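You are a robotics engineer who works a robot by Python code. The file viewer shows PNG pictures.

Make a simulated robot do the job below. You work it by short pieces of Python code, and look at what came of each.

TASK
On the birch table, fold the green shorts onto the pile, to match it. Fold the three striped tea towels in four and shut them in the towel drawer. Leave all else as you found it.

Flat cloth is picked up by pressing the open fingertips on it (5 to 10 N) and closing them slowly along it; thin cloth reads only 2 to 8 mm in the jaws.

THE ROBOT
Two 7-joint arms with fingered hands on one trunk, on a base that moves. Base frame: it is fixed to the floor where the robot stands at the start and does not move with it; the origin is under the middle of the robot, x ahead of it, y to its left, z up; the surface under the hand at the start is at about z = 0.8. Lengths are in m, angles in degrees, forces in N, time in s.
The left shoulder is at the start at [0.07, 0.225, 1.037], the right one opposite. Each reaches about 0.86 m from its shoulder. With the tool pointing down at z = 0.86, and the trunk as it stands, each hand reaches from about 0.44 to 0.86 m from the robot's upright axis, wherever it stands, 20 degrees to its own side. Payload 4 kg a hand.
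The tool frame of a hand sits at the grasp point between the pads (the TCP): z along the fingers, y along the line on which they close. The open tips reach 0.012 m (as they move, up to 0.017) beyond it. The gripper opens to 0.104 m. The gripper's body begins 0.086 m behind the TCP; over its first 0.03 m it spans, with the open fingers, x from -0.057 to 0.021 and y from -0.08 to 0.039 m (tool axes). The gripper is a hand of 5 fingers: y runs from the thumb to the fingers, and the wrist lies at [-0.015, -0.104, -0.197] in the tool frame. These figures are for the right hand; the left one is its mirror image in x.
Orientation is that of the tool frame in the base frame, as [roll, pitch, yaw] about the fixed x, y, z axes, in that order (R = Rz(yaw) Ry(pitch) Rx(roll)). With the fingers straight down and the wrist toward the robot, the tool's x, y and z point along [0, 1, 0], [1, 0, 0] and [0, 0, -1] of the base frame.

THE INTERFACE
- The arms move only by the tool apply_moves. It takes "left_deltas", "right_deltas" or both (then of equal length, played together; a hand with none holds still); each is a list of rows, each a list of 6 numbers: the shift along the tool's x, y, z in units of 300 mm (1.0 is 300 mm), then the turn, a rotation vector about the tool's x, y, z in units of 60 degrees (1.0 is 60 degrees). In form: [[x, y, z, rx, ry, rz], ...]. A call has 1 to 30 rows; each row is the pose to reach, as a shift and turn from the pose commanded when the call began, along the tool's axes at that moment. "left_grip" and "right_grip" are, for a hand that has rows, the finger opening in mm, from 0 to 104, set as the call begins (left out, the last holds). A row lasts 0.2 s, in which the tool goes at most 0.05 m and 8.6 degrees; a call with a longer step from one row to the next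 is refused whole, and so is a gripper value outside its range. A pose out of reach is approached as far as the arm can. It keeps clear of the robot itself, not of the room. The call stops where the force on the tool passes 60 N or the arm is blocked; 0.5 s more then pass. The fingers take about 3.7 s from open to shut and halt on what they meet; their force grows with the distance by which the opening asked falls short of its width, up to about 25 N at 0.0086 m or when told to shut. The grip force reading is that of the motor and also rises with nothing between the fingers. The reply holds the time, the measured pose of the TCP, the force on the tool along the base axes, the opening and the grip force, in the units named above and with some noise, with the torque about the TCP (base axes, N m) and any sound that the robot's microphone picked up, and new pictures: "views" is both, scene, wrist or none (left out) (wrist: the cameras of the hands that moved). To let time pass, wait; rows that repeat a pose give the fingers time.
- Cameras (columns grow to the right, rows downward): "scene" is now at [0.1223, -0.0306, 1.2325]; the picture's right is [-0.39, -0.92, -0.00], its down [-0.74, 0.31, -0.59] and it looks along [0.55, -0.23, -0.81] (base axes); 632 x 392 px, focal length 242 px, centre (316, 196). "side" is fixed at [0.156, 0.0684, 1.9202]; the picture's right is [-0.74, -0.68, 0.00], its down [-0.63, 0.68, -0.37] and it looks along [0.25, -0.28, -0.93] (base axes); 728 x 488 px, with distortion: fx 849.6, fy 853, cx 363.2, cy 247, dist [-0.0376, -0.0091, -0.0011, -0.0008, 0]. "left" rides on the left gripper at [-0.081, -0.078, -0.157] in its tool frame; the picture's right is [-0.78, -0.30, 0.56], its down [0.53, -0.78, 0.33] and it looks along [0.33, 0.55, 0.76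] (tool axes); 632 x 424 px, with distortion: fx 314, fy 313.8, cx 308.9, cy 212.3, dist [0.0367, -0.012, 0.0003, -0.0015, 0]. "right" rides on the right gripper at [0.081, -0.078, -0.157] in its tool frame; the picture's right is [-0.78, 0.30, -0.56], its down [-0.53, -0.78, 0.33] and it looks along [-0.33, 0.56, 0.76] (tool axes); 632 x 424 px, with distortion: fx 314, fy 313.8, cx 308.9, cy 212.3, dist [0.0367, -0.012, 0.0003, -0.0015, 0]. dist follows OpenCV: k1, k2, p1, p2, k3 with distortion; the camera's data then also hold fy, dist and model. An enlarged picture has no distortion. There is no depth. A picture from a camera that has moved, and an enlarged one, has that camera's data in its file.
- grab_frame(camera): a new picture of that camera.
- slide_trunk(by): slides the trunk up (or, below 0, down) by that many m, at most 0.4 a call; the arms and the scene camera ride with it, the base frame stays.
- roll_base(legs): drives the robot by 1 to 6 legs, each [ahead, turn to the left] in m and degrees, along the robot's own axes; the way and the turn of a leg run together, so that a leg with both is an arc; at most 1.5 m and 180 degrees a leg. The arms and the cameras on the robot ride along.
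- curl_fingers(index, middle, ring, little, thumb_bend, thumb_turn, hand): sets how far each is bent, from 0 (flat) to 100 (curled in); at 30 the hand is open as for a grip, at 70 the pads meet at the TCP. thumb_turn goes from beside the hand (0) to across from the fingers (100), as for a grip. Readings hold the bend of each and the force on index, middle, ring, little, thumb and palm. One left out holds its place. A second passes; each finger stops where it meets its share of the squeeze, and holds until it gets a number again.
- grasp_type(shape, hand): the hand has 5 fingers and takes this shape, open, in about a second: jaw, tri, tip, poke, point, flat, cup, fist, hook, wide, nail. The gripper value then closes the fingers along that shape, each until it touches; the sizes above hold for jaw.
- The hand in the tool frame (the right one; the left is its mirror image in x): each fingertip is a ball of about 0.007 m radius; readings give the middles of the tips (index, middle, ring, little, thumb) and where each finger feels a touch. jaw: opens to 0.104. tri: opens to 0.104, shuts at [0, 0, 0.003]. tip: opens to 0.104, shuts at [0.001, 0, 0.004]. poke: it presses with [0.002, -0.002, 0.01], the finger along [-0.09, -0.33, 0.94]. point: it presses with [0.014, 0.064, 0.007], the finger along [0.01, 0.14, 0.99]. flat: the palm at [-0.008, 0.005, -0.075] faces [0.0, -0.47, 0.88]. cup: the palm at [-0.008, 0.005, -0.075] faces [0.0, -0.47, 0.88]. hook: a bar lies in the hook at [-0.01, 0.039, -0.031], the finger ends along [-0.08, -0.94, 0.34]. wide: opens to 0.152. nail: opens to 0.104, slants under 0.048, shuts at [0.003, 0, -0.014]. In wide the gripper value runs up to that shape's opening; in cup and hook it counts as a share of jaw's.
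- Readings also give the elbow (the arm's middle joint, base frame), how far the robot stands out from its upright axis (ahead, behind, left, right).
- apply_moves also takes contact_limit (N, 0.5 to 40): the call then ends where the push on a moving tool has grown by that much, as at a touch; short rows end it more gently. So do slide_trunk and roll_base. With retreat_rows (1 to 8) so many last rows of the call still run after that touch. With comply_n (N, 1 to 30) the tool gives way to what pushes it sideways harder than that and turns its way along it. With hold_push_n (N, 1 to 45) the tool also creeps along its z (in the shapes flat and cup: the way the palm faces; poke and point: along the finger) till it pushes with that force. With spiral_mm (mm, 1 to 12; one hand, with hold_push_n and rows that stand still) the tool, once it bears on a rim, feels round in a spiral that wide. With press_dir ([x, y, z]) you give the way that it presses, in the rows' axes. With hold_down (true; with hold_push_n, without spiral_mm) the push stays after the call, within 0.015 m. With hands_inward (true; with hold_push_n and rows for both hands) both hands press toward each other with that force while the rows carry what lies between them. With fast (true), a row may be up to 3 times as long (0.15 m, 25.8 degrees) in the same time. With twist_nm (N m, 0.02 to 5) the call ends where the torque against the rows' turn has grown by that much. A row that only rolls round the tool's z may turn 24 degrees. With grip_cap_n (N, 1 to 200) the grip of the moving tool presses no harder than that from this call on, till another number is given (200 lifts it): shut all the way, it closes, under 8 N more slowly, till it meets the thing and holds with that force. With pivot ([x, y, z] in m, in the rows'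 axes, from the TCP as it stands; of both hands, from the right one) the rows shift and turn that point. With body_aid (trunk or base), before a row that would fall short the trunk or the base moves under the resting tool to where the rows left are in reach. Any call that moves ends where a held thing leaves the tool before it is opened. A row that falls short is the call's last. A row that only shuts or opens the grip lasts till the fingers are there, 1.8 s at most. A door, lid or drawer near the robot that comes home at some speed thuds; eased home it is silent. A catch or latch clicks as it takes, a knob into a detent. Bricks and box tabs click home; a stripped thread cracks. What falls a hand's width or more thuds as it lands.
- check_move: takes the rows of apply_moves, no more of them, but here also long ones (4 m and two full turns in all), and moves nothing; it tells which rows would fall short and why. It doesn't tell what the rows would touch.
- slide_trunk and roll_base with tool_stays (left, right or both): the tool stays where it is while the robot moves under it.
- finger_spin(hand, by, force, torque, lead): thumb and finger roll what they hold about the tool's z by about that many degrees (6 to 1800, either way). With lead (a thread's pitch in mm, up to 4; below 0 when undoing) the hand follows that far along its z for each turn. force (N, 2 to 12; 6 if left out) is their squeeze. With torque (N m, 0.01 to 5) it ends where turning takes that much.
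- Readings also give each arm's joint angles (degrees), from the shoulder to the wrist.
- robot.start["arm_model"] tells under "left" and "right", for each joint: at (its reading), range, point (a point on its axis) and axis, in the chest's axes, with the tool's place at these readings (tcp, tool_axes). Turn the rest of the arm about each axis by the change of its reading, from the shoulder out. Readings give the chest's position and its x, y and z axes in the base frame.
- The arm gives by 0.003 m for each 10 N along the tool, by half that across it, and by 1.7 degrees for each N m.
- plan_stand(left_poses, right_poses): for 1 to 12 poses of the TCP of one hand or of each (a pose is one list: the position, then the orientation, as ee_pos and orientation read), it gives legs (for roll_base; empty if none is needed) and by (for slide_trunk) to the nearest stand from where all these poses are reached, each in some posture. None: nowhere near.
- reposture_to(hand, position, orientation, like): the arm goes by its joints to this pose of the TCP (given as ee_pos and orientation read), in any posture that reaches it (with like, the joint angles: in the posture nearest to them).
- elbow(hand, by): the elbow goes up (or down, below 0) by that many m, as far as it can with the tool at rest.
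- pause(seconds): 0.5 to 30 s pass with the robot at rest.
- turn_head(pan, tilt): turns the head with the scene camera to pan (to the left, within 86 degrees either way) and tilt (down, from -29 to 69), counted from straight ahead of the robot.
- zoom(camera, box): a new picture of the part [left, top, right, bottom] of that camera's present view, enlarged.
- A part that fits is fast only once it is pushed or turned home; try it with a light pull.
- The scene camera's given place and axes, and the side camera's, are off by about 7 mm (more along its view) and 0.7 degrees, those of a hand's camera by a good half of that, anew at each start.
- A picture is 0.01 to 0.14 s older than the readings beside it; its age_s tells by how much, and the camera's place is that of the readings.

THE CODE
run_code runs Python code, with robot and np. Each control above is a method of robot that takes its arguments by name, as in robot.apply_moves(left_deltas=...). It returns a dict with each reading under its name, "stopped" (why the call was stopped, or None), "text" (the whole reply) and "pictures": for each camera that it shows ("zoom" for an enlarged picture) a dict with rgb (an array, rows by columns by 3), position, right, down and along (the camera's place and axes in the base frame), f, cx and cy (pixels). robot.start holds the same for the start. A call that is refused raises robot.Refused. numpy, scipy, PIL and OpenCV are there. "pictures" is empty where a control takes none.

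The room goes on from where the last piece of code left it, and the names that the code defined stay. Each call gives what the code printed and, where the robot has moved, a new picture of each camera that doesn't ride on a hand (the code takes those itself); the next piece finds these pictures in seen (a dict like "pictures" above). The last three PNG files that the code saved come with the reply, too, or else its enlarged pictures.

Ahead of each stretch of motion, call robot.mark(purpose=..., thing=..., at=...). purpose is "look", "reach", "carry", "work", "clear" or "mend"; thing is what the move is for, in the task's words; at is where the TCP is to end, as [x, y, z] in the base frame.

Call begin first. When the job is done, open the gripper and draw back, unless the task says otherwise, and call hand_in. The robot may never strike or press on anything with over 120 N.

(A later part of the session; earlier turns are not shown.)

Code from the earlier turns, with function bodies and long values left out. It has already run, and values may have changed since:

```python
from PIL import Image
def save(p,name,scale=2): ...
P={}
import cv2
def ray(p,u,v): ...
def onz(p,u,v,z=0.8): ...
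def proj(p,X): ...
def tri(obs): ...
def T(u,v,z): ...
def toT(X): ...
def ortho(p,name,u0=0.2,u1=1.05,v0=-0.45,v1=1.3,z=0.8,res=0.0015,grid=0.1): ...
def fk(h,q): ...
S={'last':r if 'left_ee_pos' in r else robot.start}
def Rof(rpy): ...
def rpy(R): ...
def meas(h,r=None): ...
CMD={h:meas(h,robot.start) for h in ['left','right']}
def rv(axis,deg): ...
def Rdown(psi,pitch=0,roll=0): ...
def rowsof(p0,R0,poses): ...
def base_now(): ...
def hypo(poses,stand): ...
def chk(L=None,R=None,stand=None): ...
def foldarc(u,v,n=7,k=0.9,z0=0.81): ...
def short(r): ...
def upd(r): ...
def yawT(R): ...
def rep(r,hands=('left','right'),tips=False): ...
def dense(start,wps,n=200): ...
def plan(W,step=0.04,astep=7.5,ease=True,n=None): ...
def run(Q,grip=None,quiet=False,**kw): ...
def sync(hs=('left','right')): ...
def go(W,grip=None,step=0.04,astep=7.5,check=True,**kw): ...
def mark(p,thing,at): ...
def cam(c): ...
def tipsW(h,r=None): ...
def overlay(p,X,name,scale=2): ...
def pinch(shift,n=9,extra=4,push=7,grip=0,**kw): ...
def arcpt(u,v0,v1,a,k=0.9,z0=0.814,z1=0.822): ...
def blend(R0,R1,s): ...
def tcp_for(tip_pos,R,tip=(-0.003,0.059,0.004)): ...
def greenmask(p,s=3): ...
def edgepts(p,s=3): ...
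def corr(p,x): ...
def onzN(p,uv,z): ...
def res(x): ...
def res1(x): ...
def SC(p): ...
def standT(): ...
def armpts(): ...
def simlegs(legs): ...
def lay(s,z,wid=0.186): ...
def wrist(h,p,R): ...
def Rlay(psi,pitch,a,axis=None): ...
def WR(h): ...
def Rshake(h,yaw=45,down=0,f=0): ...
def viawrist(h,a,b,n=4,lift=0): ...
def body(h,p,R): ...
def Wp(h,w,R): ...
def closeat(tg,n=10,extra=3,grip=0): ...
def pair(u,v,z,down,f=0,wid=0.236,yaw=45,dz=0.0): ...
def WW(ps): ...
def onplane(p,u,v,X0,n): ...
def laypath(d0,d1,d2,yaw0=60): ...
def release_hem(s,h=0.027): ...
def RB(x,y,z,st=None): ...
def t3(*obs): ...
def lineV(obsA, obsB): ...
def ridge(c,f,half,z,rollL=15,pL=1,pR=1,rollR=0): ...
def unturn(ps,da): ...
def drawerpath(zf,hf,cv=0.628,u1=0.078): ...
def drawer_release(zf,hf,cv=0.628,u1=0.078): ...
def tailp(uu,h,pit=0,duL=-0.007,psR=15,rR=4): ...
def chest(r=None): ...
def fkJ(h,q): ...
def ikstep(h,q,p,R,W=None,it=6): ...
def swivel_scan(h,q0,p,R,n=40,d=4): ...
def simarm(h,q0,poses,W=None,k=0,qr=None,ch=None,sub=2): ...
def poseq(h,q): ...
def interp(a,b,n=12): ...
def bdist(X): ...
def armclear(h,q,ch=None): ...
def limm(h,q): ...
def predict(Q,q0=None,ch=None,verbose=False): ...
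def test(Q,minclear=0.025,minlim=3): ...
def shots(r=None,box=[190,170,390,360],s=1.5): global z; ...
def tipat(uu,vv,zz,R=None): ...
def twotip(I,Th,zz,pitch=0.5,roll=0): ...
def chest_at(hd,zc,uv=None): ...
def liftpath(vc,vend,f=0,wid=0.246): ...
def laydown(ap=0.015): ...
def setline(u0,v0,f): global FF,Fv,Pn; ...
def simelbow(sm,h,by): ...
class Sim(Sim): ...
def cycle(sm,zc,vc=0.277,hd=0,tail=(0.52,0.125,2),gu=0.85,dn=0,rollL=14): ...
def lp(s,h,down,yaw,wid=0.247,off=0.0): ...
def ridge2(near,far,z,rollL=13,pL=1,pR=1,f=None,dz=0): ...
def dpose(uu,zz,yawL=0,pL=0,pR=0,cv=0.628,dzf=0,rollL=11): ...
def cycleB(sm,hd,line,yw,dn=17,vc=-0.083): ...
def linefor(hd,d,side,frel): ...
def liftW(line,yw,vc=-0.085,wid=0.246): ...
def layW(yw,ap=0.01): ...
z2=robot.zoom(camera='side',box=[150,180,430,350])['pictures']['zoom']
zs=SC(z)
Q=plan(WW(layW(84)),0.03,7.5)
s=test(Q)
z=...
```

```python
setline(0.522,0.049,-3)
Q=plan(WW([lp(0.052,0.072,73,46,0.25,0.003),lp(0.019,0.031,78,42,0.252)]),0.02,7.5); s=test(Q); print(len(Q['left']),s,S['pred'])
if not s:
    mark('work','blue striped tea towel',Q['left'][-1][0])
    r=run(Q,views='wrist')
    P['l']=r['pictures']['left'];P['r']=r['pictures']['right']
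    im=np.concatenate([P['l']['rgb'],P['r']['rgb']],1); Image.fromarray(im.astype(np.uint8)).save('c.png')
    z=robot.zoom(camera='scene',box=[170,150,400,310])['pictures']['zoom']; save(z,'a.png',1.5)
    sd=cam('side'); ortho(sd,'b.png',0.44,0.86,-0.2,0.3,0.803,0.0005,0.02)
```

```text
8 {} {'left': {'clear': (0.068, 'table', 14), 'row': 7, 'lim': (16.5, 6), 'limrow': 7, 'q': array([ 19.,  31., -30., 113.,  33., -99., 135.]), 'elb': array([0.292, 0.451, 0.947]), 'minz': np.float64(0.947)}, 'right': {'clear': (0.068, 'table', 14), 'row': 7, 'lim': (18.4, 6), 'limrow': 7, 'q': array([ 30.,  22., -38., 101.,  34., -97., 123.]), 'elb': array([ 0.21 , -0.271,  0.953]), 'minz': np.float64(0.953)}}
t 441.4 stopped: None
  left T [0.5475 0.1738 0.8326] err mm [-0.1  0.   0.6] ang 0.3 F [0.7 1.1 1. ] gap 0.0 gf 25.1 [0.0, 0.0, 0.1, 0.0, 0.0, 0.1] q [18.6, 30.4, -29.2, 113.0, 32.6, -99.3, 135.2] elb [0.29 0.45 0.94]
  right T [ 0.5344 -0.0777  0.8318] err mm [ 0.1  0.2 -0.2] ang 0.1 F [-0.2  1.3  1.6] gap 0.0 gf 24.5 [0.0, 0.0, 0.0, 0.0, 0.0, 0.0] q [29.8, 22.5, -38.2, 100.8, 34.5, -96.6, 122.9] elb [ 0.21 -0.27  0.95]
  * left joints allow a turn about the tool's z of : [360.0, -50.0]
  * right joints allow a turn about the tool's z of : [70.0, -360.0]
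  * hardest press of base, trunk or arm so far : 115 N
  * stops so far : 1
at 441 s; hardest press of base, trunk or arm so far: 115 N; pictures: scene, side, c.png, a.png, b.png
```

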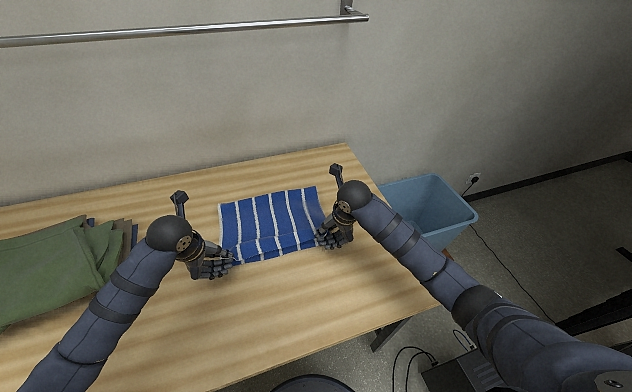

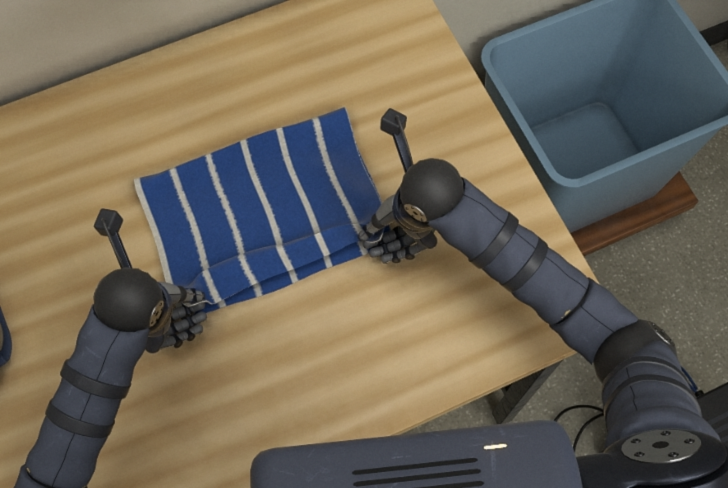

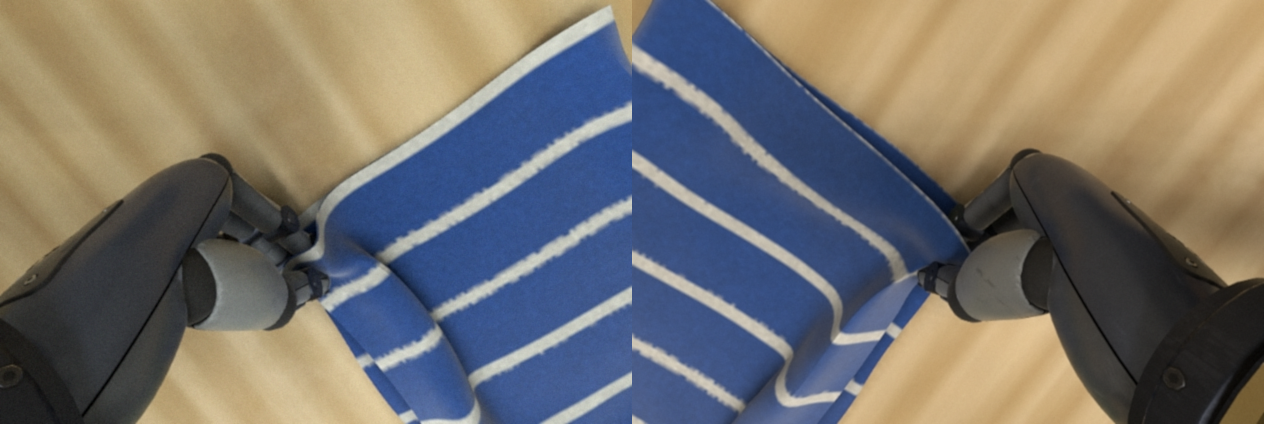

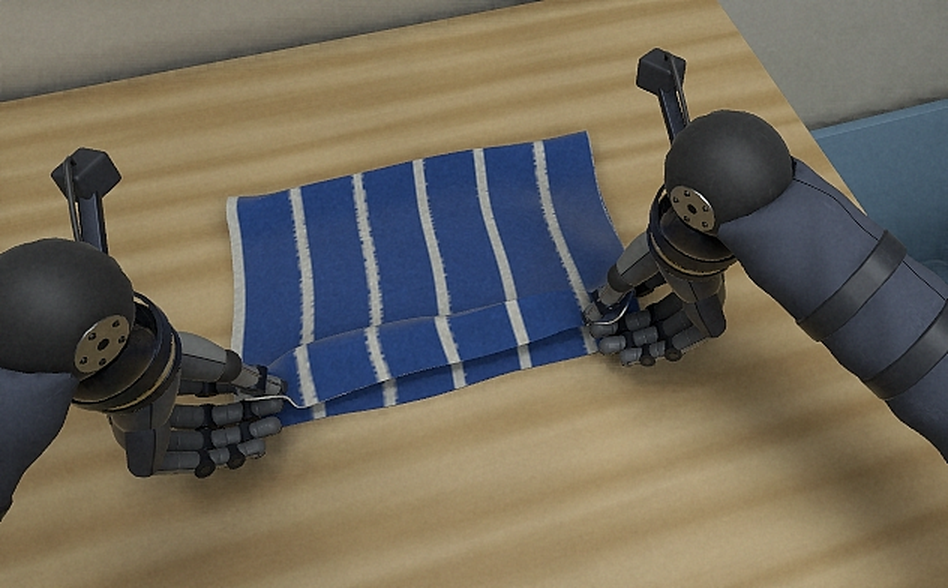

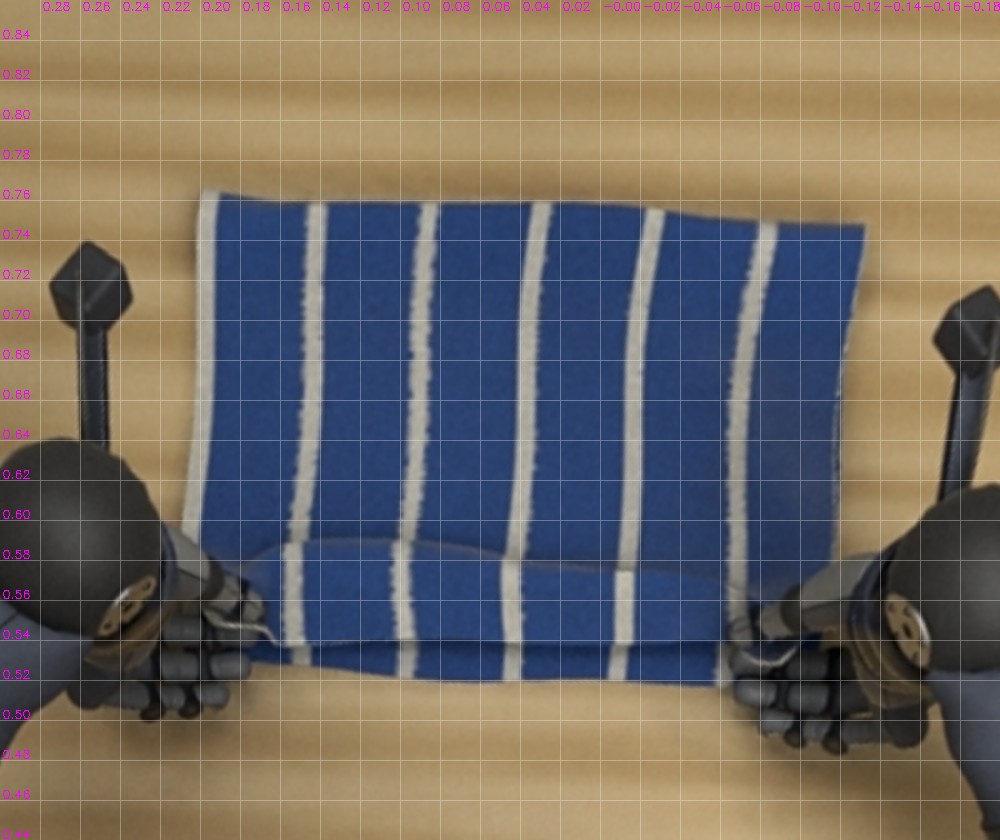

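```python
for h in ('left','right'): print(h,[toT(t).round(3) for t in tipsW(h)])
s_=0.007
Q=plan(WW([lp(s_,0.030,78,42,0.254)]),0.006,7.5,ease=False); print(test(Q))
r=run(Q,quiet=True)
mark('clear','blue striped tea towel',lp(s_,0.095,74,58,0.39)[0][0])
r=run({h:[CMD[h]]*4 for h in ('left','right')},grip={'left':24,'right':24},views='wrist')
P['l']=r['pictures']['left'];P['r']=r['pictures']['right']
im=np.concatenate([P['l']['rgb'],P['r']['rgb']],1); Image.fromarray(im.astype(np.uint8)).save('c.png')
r=go(WW([lp(s_,0.035,80,46,0.30),lp(s_,0.05,78,52,0.355),lp(s_,0.095,74,58,0.39)]),step=0.02)
z=robot.zoom(camera='scene',box=[170,150,400,310])['pictures']['zoom']; save(z,'a.png',1.5)
sd=cam('side'); ortho(sd,'b.png',0.44,0.86,-0.2,0.3,0.803,0.0005,0.02)
```

```text
left [array([0.556, 0.172, 0.828]), array([0.537, 0.172, 0.828]), array([0.522, 0.174, 0.826]), array([0.504, 0.185, 0.832]), array([0.547, 0.169, 0.834])]
right [array([ 0.542, -0.078,  0.828]), array([ 0.522, -0.072,  0.829]), array([ 0.508, -0.075,  0.827]), array([ 0.491, -0.086,  0.83 ]), array([ 0.535, -0.072,  0.832])]
{}
t 444.0 stopped: None
  left T [0.5354 0.1753 0.8314] err mm [-0.2 -0.2  0.4] ang 0.3 F [ 1.5  2.1 -2.2] gap 0.0237 gf 0.0 [0.0, 0.0, 0.0, 0.1, 0.1, 0.1] q [17.1, 31.6, -29.9, 115.1, 32.7, -98.9, 136.7] elb [0.29 0.46 0.95]
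  right T [ 0.5222 -0.0783  0.8312] err mm [-0.1 -0.1  0.2] ang 0.2 F [0.1 0.9 0.7] gap 0.0253 gf 0.0 [0.0, 0.0, 0.1, 0.1, 0.0, 0.1] q [28.1, 23.5, -38.1, 103.3, 34.2, -97.1, 123.7] elb [ 0.2  -0.28  0.95]
  * left_mean force : [2.1, 1.19, -2.08]
  * right_mean force : [0.65, 1.06, 0.68]
  * left joints allow a turn about the tool's z of : [360.0, -50.0]
  * right joints allow a turn about the tool's z of : [70.0, -360.0]
  * hardest press of base, trunk or arm so far : 115 N
  * stops so far : 1
t 445.8 stopped: None
  left T [0.5385 0.243  0.896 ] err mm [-0.7 -0.4  0. ] ang 0.3 F [-0.3  1.6 -1.2] gap 0.0237 gf 0.1 [0.1, 0.0, 0.0, 0.0, 0.0, 0.0] q [5.0, 43.6, -7.1, 120.5, 56.2, -86.8, 123.8] elb [0.24 0.53 0.98]
  right T [ 0.5191 -0.146   0.8959] err mm [ 0.3  0.1 -0.1] ang 0.1 F [-0.2  0.8  0.6] gap 0.0253 gf 0.0 [0.0, 0.1, 0.0, 0.0, 0.0, 0.0] q [24.2, 33.3, -20.6, 105.2, 56.4, -91.6, 109.8] elb [ 0.16 -0.32  0.97]
  * left joints allow a turn about the tool's z of : [360.0, -70.0]
  * right joints allow a turn about the tool's z of : [90.0, -240.0]
  * hardest press of base, trunk or arm so far : 115 N
  * stops so far : 1
at 446 s; hardest press of base, trunk or arm so far: 115 N; pictures: scene, side, c.png, a.png, b.png
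```

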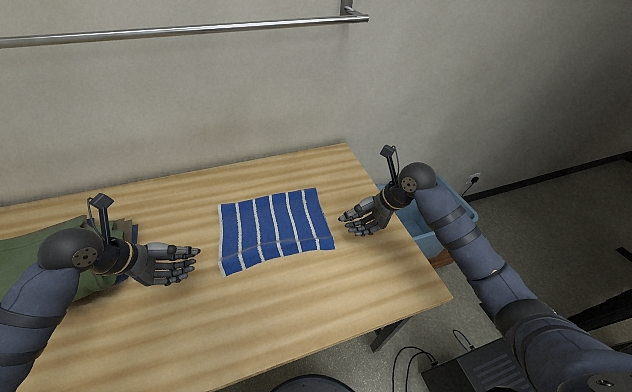

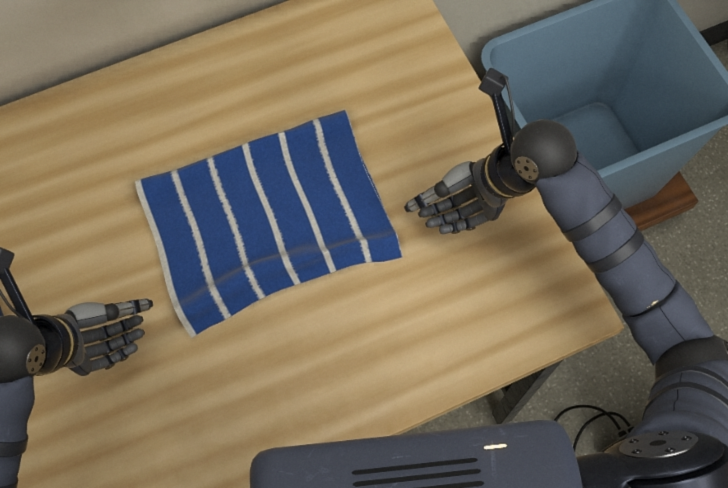

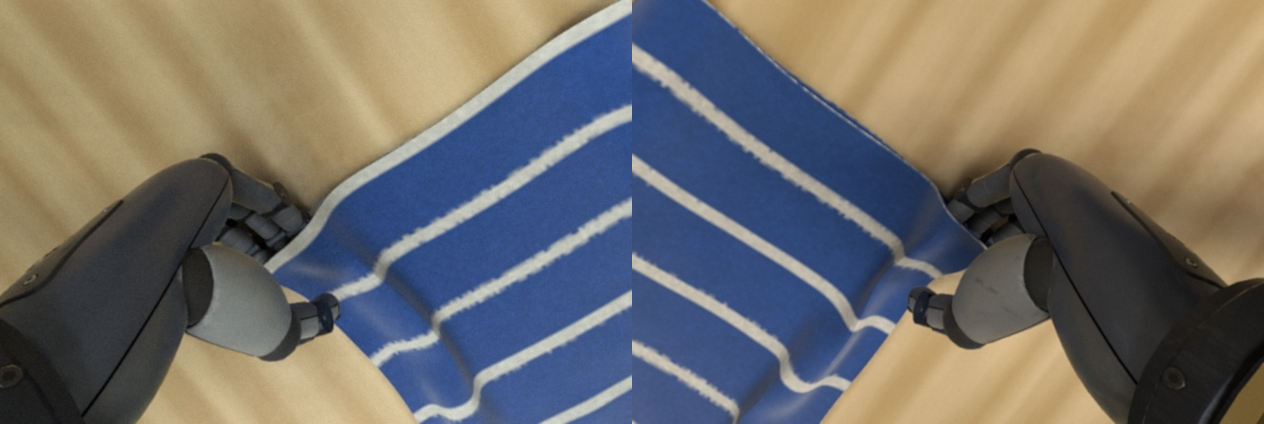

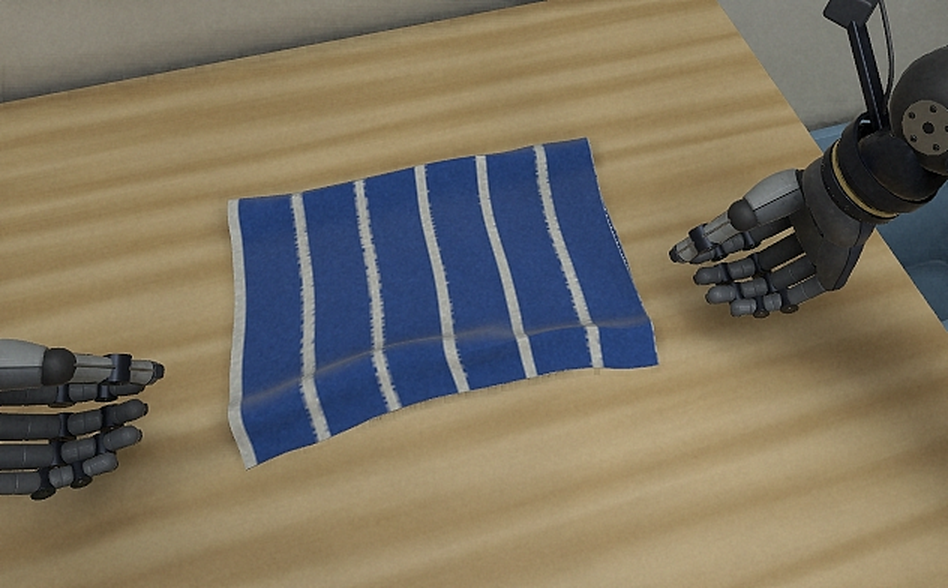

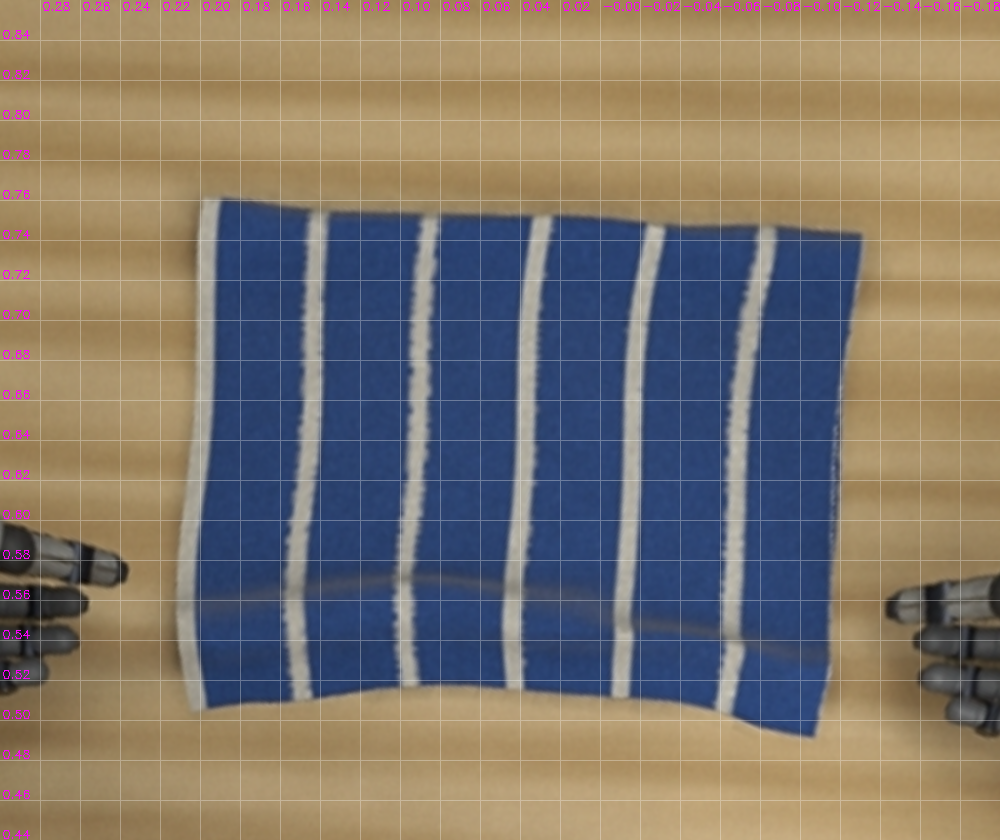

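```python
u,v,ph=standT(); print(u,v,ph)
b_=0.007
nr=np.array([0.541,0.047-b_]); fr=np.array([0.733,0.0355-b_])
hov=ridge2(nr,fr,0.886,9)
W={'left':[(T(0.61,0.215,0.925),Rdown(10,-5,5)),hov[0]],'right':[(T(0.535,-0.095,0.91),Rdown(-5,-5,0)),hov[1]]}
Q=plan(W,0.04,8.2); s=test(Q); print(len(Q['left']),s,S['pred'])
def handpts(h,p,R):
    sx=1 if h=='right' else -1
    A=[((0,0,0),0.02),((0,0.05,-0.02),0.025),((0,-0.04,-0.02),0.02),((-0.04,0.05,-0.03),0.02),((-0.015,0,-0.08),0.05),((-0.015,-0.05,-0.13),0.045),((-0.015,-0.104,-0.197),0.05),((0.081,-0.078,-0.157),0.028),((0.04,-0.085,-0.165),0.015)]
    return np.array([p+R@np.array([sx*a[0],a[1],a[2]]) for a,_ in A]),np.array([r_ for _,r_ in A])
def handgap(Q):
    out=[]
    for a,b in zip(Q['left'],Q['right']):
        X,rx=handpts('left',*a); Y,ry=handpts('right',*b)
        out.append((np.linalg.norm(X[:,None]-Y[None],axis=2)-rx[:,None]-ry[None]).min())
    return np.round(out,3)
print(handgap(Q))
print([round(min((handpts(h,*q)[0][:,2]-handpts(h,*q)[1]).min() for q in Q[h]),3) for h in Q])
sm=Sim(); sm.log=None
sm.go('hover',W); sm.stand(ph,1.156); sm.go('press',WW([ridge2(nr,fr,0.808,9)]))
hf=np.linalg.norm(fr-nr)/2
over=ridge((0.2,0.625),90,hf,1.05,9); tgt=unturn(over,76-ph)
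sm.go('lift4',WW([ridge2(nr-[0.015,0],fr-[0.015,0],0.95,9),tgt])); sm.stand(76,1.156)
sm.go('drawer',WW([dpose(0.222,0.885),dpose(0.222,0.855),dpose(0.198,0.833),dpose(0.155,0.813),dpose(0.112,0.779),dpose(0.082,0.74),dpose(0.067,0.715)])); sm.show()
```

```text
0.04232905488314326 0.10743901113050067 -10.899999999999995
26 {} {'left': {'clear': (0.105, 'pile', 14), 'row': 0, 'lim': (12.2, 6), 'limrow': 9, 'q': array([ 66.,  11., -57.,  43.,  85., -64., -68.]), 'elb': array([0.462, 0.304, 1.092]), 'minz': np.float64(0.981)}, 'right': {'clear': (0.119, 'table', 14), 'row': 0, 'lim': (21.7, 6), 'limrow': 4, 'q': array([ 56.,  19., -64.,  84.,  83., -71., -45.]), 'elb': array([ 0.315, -0.269,  1.046]), 'minz': np.float64(0.971)}}
[0.338 0.332 0.325 0.318 0.311 0.29  0.249 0.21  0.174 0.142 0.115 0.094 0.095 0.101 0.107 0.115 0.122 0.124 0.114 0.097 0.078 0.067 0.064 0.053
 0.048 0.047]
[np.float64(0.844), np.float64(0.843)]
hover l (0.106, 'pile', 14) (12.2, 6) 0.981 -59 [ 66.  12. -58.  43.  85. -64. -68.]
hover r (0.119, 'table', 14) (21.7, 6) 0.971 -66 [ 57.  19. -64.  84.  83. -71. -45.]
press l (0.053, 'table', 14) (32.9, 2) 1.03 -63 [ 66.  10. -58.  39.  86. -63. -71.]
press r (0.051, 'table', 14) (42.2, 2) 0.981 -69 [ 55.  19. -65.  82.  83. -69. -47.]
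lift4 l (0.073, 'table', 14) (34.1, 2) 1.036 -64 [ 82.  16. -58.  71.  82. -77. -29.]
lift4 r (0.072, 'table', 14) (23.3, 6) 0.989 -71 [ 73.  30. -50. 102. 104. -92. -33.]
drawer l (0.01, 'dfront', 14) (36.7, 2) 0.97 -48 [ 49.  31. -64.  71.  79. -48. -56.]
drawer r (0.061, 'dfront', 14) (24.5, 6) 0.927 -63 [ 44.  14. -70.  84.  72. -63. -48.]
at 446 s; hardest press of base, trunk or arm so far: 115 N; pictures: scene, side
```

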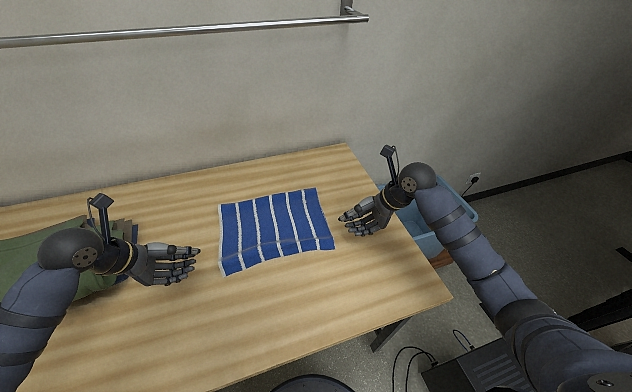

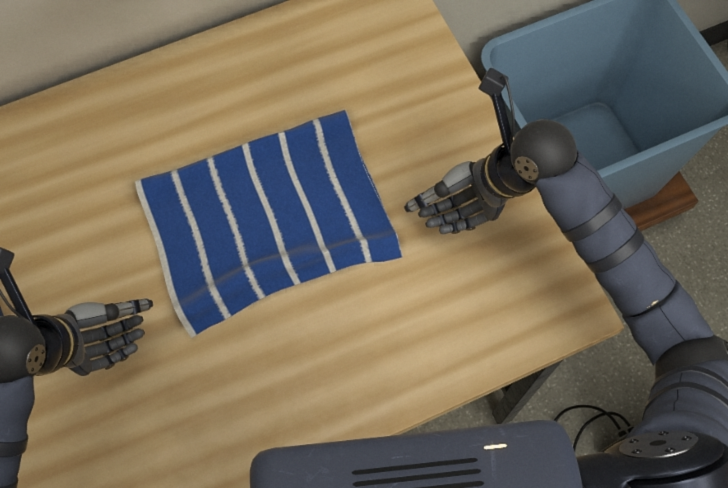

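```python
mark('reach','blue striped tea towel',T(*nr,0.81))
r=run(Q,grip={'left':60,'right':60},views='wrist')
shots(r,[170,130,400,310],1.5)
for h in ('left','right'): print(h,[toT(t).round(3) for t in tipsW(h)])
```

```text
t 451.5 stopped: None
  left T [0.7328 0.0283 0.8866] err mm [-0.2 -0.2  0.6] ang 0.2 F [-0.9 -0.8  0.9] gap 0.0611 gf 0.1 [0.0, 0.0, 0.0, 0.0, 0.0, 0.0] q [65.7, 11.3, -55.8, 43.2, 83.3, -65.0, -67.9] elb [0.46 0.3  1.09]
  right T [0.5408 0.0398 0.8868] err mm [-0.2 -0.2  0.8] ang 0.5 F [-0.8  0.   0.7] gap 0.0598 gf 0.0 [0.0, 0.0, 0.0, 0.0, 0.1, 0.0] q [55.8, 18.9, -62.8, 84.0, 82.5, -71.7, -45.8] elb [ 0.31 -0.27  1.04]
  * left joints allow a turn about the tool's z of : [10.0, -110.0]
  * right joints allow a turn about the tool's z of : [130.0, -130.0]
  * hardest press of base, trunk or arm so far : 115 N
  * stops so far : 1
left [array([ 0.726, -0.009,  0.883]), array([ 0.742, -0.01 ,  0.885]), array([ 0.757, -0.01 ,  0.892]), array([ 0.769, -0.013,  0.905]), array([0.736, 0.067, 0.883])]
right [array([0.537, 0.077, 0.883]), array([0.553, 0.076, 0.883]), array([0.57 , 0.076, 0.888]), array([0.586, 0.077, 0.9  ]), array([0.539, 0.002, 0.883])]
at 451 s; hardest press of base, trunk or arm so far: 115 N; pictures: scene, side, right.png, left.png, a.png
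```

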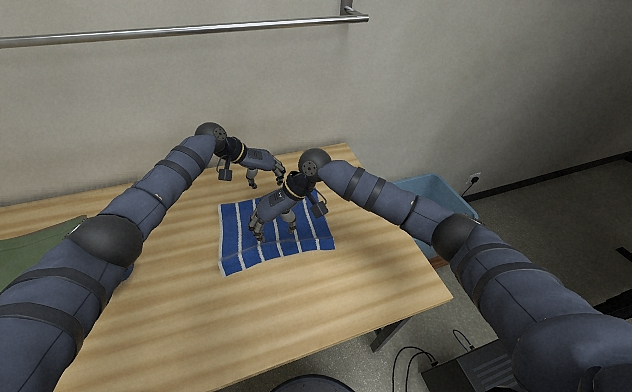

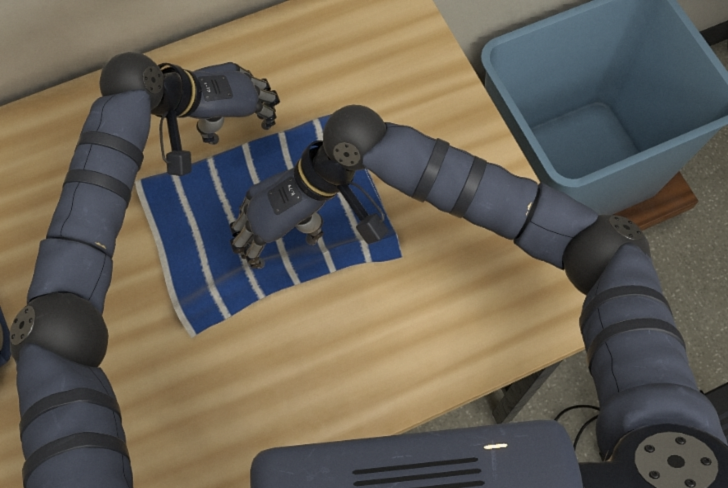

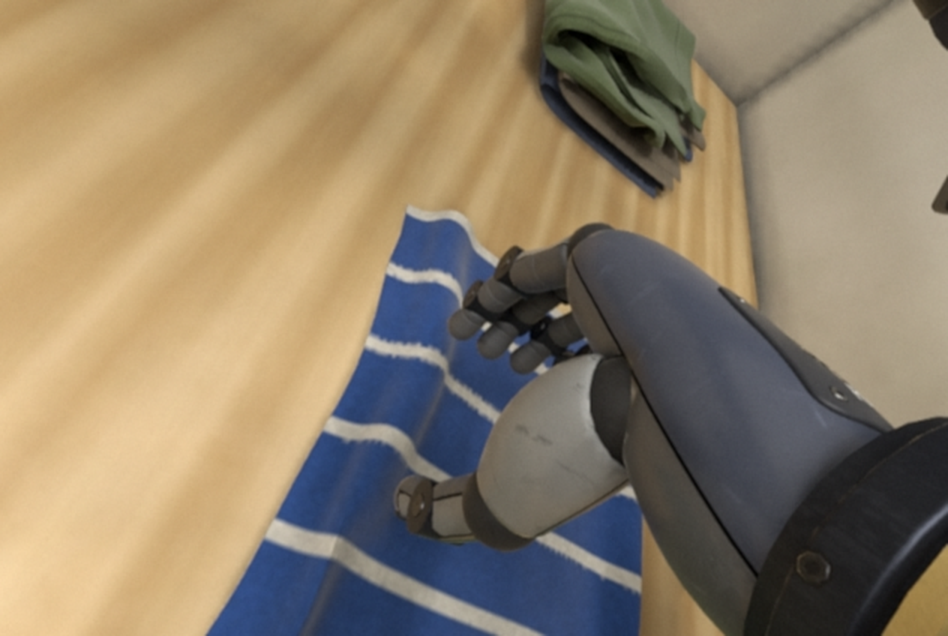

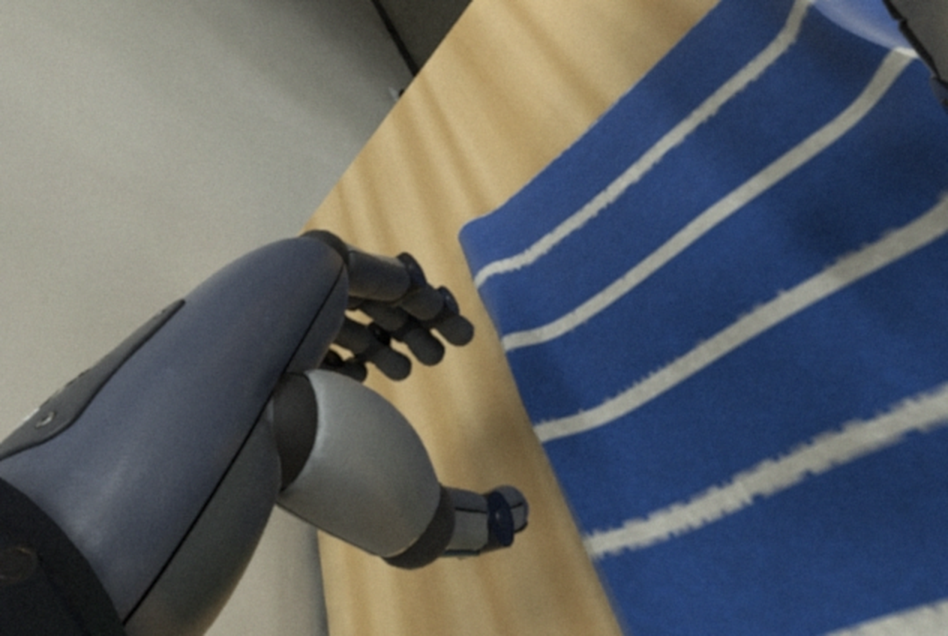

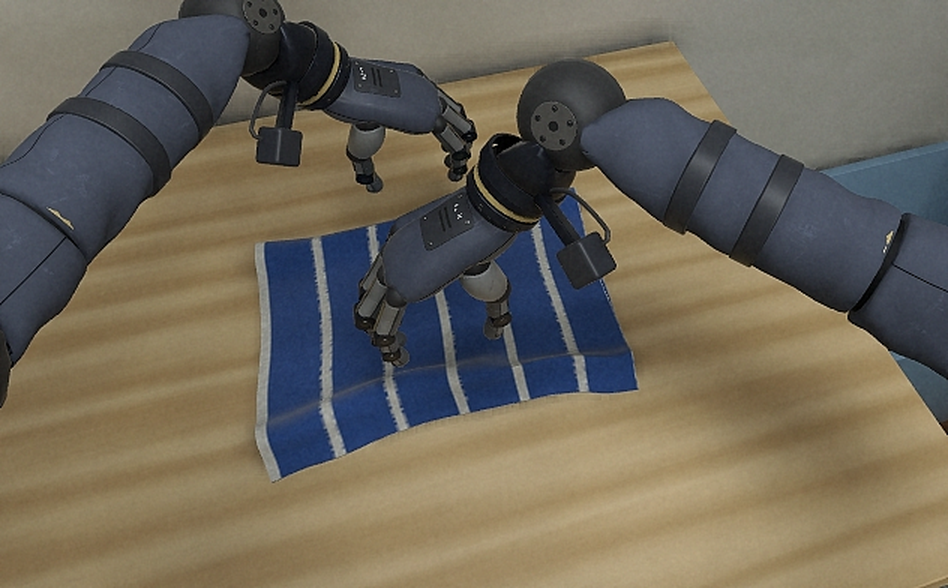

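```python
ims=[]
for h,k in (('left','l'),('right','r')):
    im=ortho(P[k],None,0.46,0.82,-0.1,0.18,0.808,0.0006,0.02)
    for t in tipsW(h):
        a=toT(t); cv2.circle(im,(int((0.18-a[1])/0.0006),int((0.82-a[0])/0.0006)),11,(255,0,0),2)
    ims.append(im)
Image.fromarray(np.concatenate(ims,1)).save('a.png')
```

```text
at 451 s; hardest press of base, trunk or arm so far: 115 N; pictures: a.png
```

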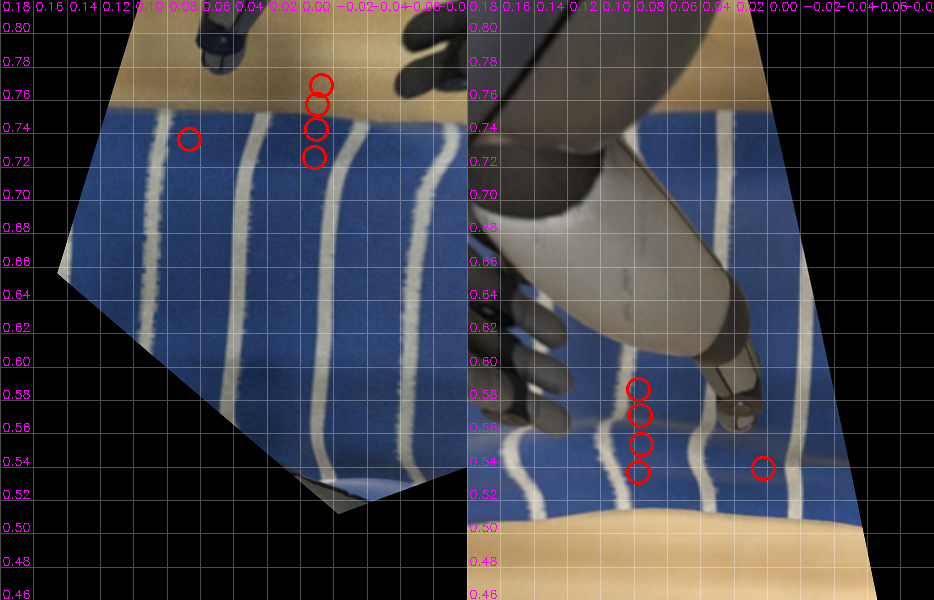

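```python
r=upd(robot.slide_trunk(by=-0.06)); sync(); rep(r)
mark('work','blue striped tea towel',T(*nr,0.808))
r=run({h:[CMD[h]]*8 for h in ('left','right')},hold_push_n=9)
for h in ('left','right'): print(h,[toT(t).round(3) for t in tipsW(h)])
shots(None,[190,150,370,310],1.5)
```

```text
t 452.8 stopped: None
  left T [0.7324 0.0284 0.8276] err mm [-0.9 -0.3  1.7] ang 0.0 F [ 0.1 -0.9  1.2] gap 0.0611 gf 0.1 [0.1, 0.1, 0.1, 0.0, 0.0, 0.0] q [66.1, 11.6, -57.0, 43.4, 84.3, -64.5, -67.6] elb [0.46 0.3  1.03]
  right T [0.541  0.0397 0.8276] err mm [-0.2 -0.1  1.3] ang 0.0 F [-0.5 -0.   0.3] gap 0.0598 gf 0.0 [0.1, 0.0, 0.1, 0.0, 0.0, 0.1] q [56.4, 19.2, -63.5, 84.0, 83.1, -71.0, -45.7] elb [ 0.32 -0.27  0.99]
  * hardest press of base, trunk or arm so far : 115 N
  * stops so far : 1
t 455.0 stopped: None
  left T [0.7343 0.0282 0.8138] err mm [  1.1  -0.6 -12.1] ang 0.1 F [-1.7 -0.4  3.3] gap 0.0592 gf 0.2 [0.0, 0.0, 0.0, 0.2, 0.0, 0.1] q [65.5, 10.2, -56.6, 40.0, 84.4, -63.5, -70.3] elb [0.46 0.3  1.03]
  right T [0.5407 0.0405 0.8133] err mm [ -0.5   0.7 -13. ] ang 0.4 F [-0.4  0.   9.1] gap 0.0605 gf 0.1 [0.0, 0.1, 0.1, 0.1, 0.0, 0.0] q [55.3, 18.7, -64.1, 82.7, 82.2, -70.1, -46.8] elb [ 0.31 -0.27  0.98]
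  * left_mean force : [-0.76, 0.04, 2.62]
  * right_mean force : [-0.01, 0.57, 4.91]
  * left joints allow a turn about the tool's z of : [10.0, -110.0]
  * right joints allow a turn about the tool's z of : [130.0, -130.0]
  * hardest press of base, trunk or arm so far : 115 N
  * stops so far : 1
left [array([ 0.727, -0.009,  0.81 ]), array([ 0.743, -0.009,  0.812]), array([ 0.759, -0.01 ,  0.819]), array([ 0.77 , -0.013,  0.832]), array([0.737, 0.065, 0.811])]
right [array([0.537, 0.078, 0.809]), array([0.553, 0.076, 0.809]), array([0.571, 0.076, 0.814]), array([0.586, 0.078, 0.827]), array([0.538, 0.001, 0.81 ])]
at 455 s; hardest press of base, trunk or arm so far: 115 N; pictures: scene, side, right.png, left.png, a.png
```

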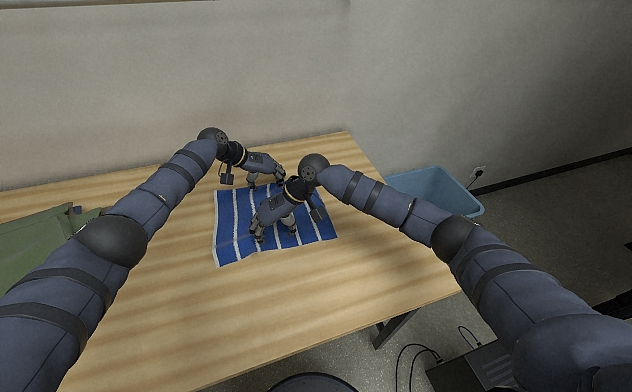

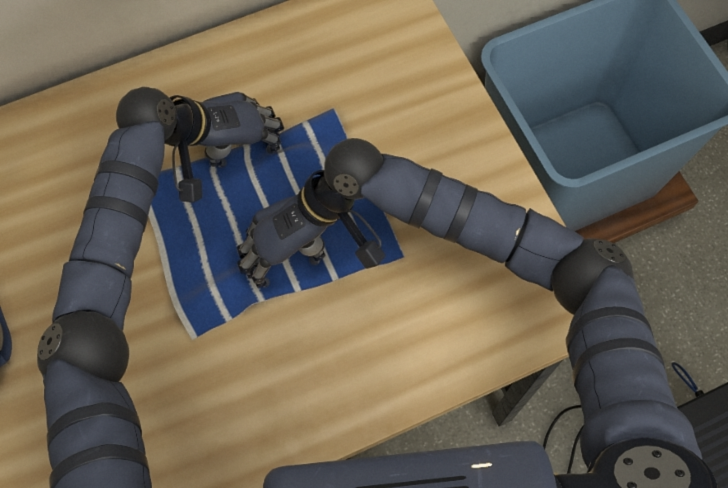

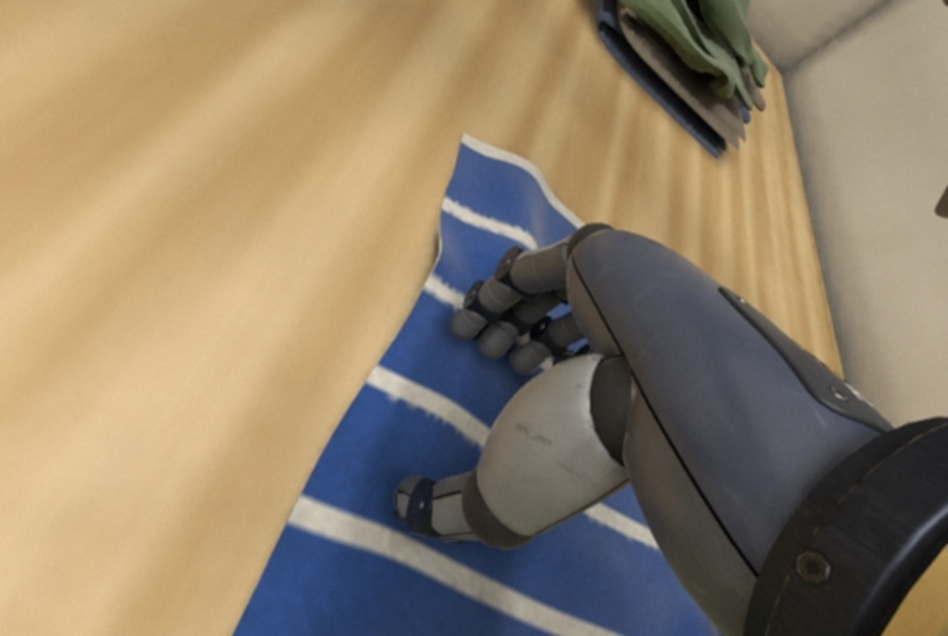

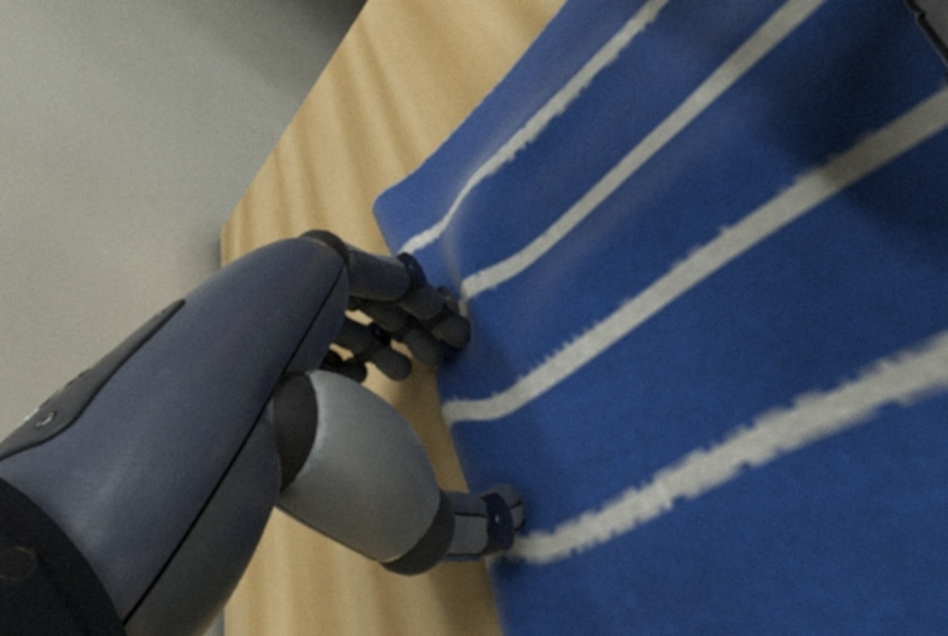

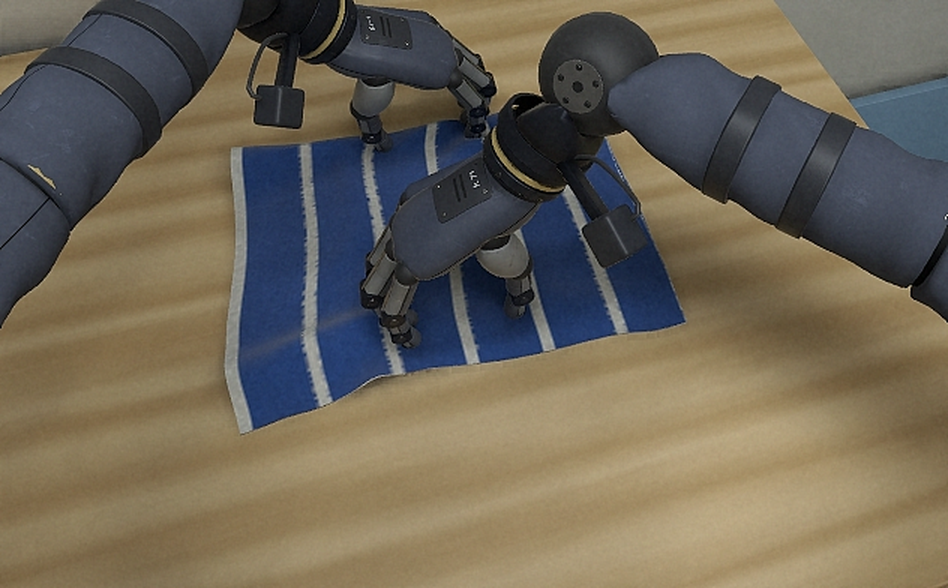

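```python
r=run({h:[CMD[h]]*3 for h in ('left','right')},hold_push_n=9)
if r['left_wrist_force'][2]>5.5:
    r=pinch({'left':np.zeros(3),'right':np.zeros(3)},n=10,extra=4,push=9)
    for h in ('left','right'): print(h,[toT(t).round(3) for t in tipsW(h)])
    shots(None,[190,150,370,310],1.5)
```

```text
t 456.1 stopped: None
  left T [0.7343 0.0274 0.8132] err mm [-1.1 -1.2  1.2] ang 0.1 F [-3.7 -0.3  8.1] gap 0.0611 gf 0.0 [0.1, 0.1, 0.0, 0.0, 0.2, 0.1] q [65.5, 10.0, -56.5, 39.6, 84.5, -63.3, -70.6] elb [0.46 0.3  1.03]
  right T [0.5406 0.0402 0.8133] err mm [-0.7 -0.2  4.9] ang 0.2 F [ 0.1 -0.9  8.5] gap 0.0602 gf 0.0 [0.1, 0.0, 0.0, 0.0, 0.0, 0.0] q [55.4, 18.7, -64.2, 82.6, 82.1, -70.1, -46.8] elb [ 0.31 -0.27  0.98]
  * left_mean force : [-3.04, 1.04, 6.83]
  * right_mean force : [-0.3, -0.68, 8.51]
  * left joints allow a turn about the tool's z of : [10.0, -110.0]
  * right joints allow a turn about the tool's z of : [130.0, -130.0]
  * hardest press of base, trunk or arm so far : 115 N
  * stops so far : 1
t 461.9 stopped: None
  left T [0.734  0.0273 0.8142] err mm [-1.8 -0.7  5.5] ang 0.2 F [-1.8  0.5  8.8] gap 0.0 gf 25.3 [0.1, 0.0, 0.0, 0.1, 0.0, 0.0] q [65.5, 10.0, -56.2, 39.5, 84.6, -63.5, -70.8] elb [0.46 0.3  1.03]
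  right T [0.5411 0.0417 0.8141] err mm [-0.2  1.4  5.6] ang 0.6 F [ 2.5 -0.1  9. ] gap 0.0 gf 25.1 [0.0, 0.1, 0.1, 0.0, 0.0, 0.0] q [55.2, 18.6, -63.9, 82.5, 82.4, -69.8, -47.2] elb [ 0.31 -0.27  0.98]
  * left_mean force : [-1.52, 0.97, 8.54]
  * right_mean force : [2.66, -0.81, 9.18]
  * left joints allow a turn about the tool's z of : [10.0, -110.0]
  * right joints allow a turn about the tool's z of : [130.0, -130.0]
  * hardest press of base, trunk or arm so far : 115 N
  * stops so far : 1
left [array([0.728, 0.02 , 0.809]), array([0.747, 0.021, 0.81 ]), array([0.761, 0.025, 0.818]), array([0.775, 0.024, 0.833]), array([0.734, 0.036, 0.811])]
right [array([0.535, 0.041, 0.811]), array([0.554, 0.04 , 0.812]), array([0.569, 0.039, 0.813]), array([0.583, 0.041, 0.827]), array([0.543, 0.027, 0.813])]
at 462 s; hardest press of base, trunk or arm so far: 115 N; pictures: scene, side, right.png, left.png, a.png
```

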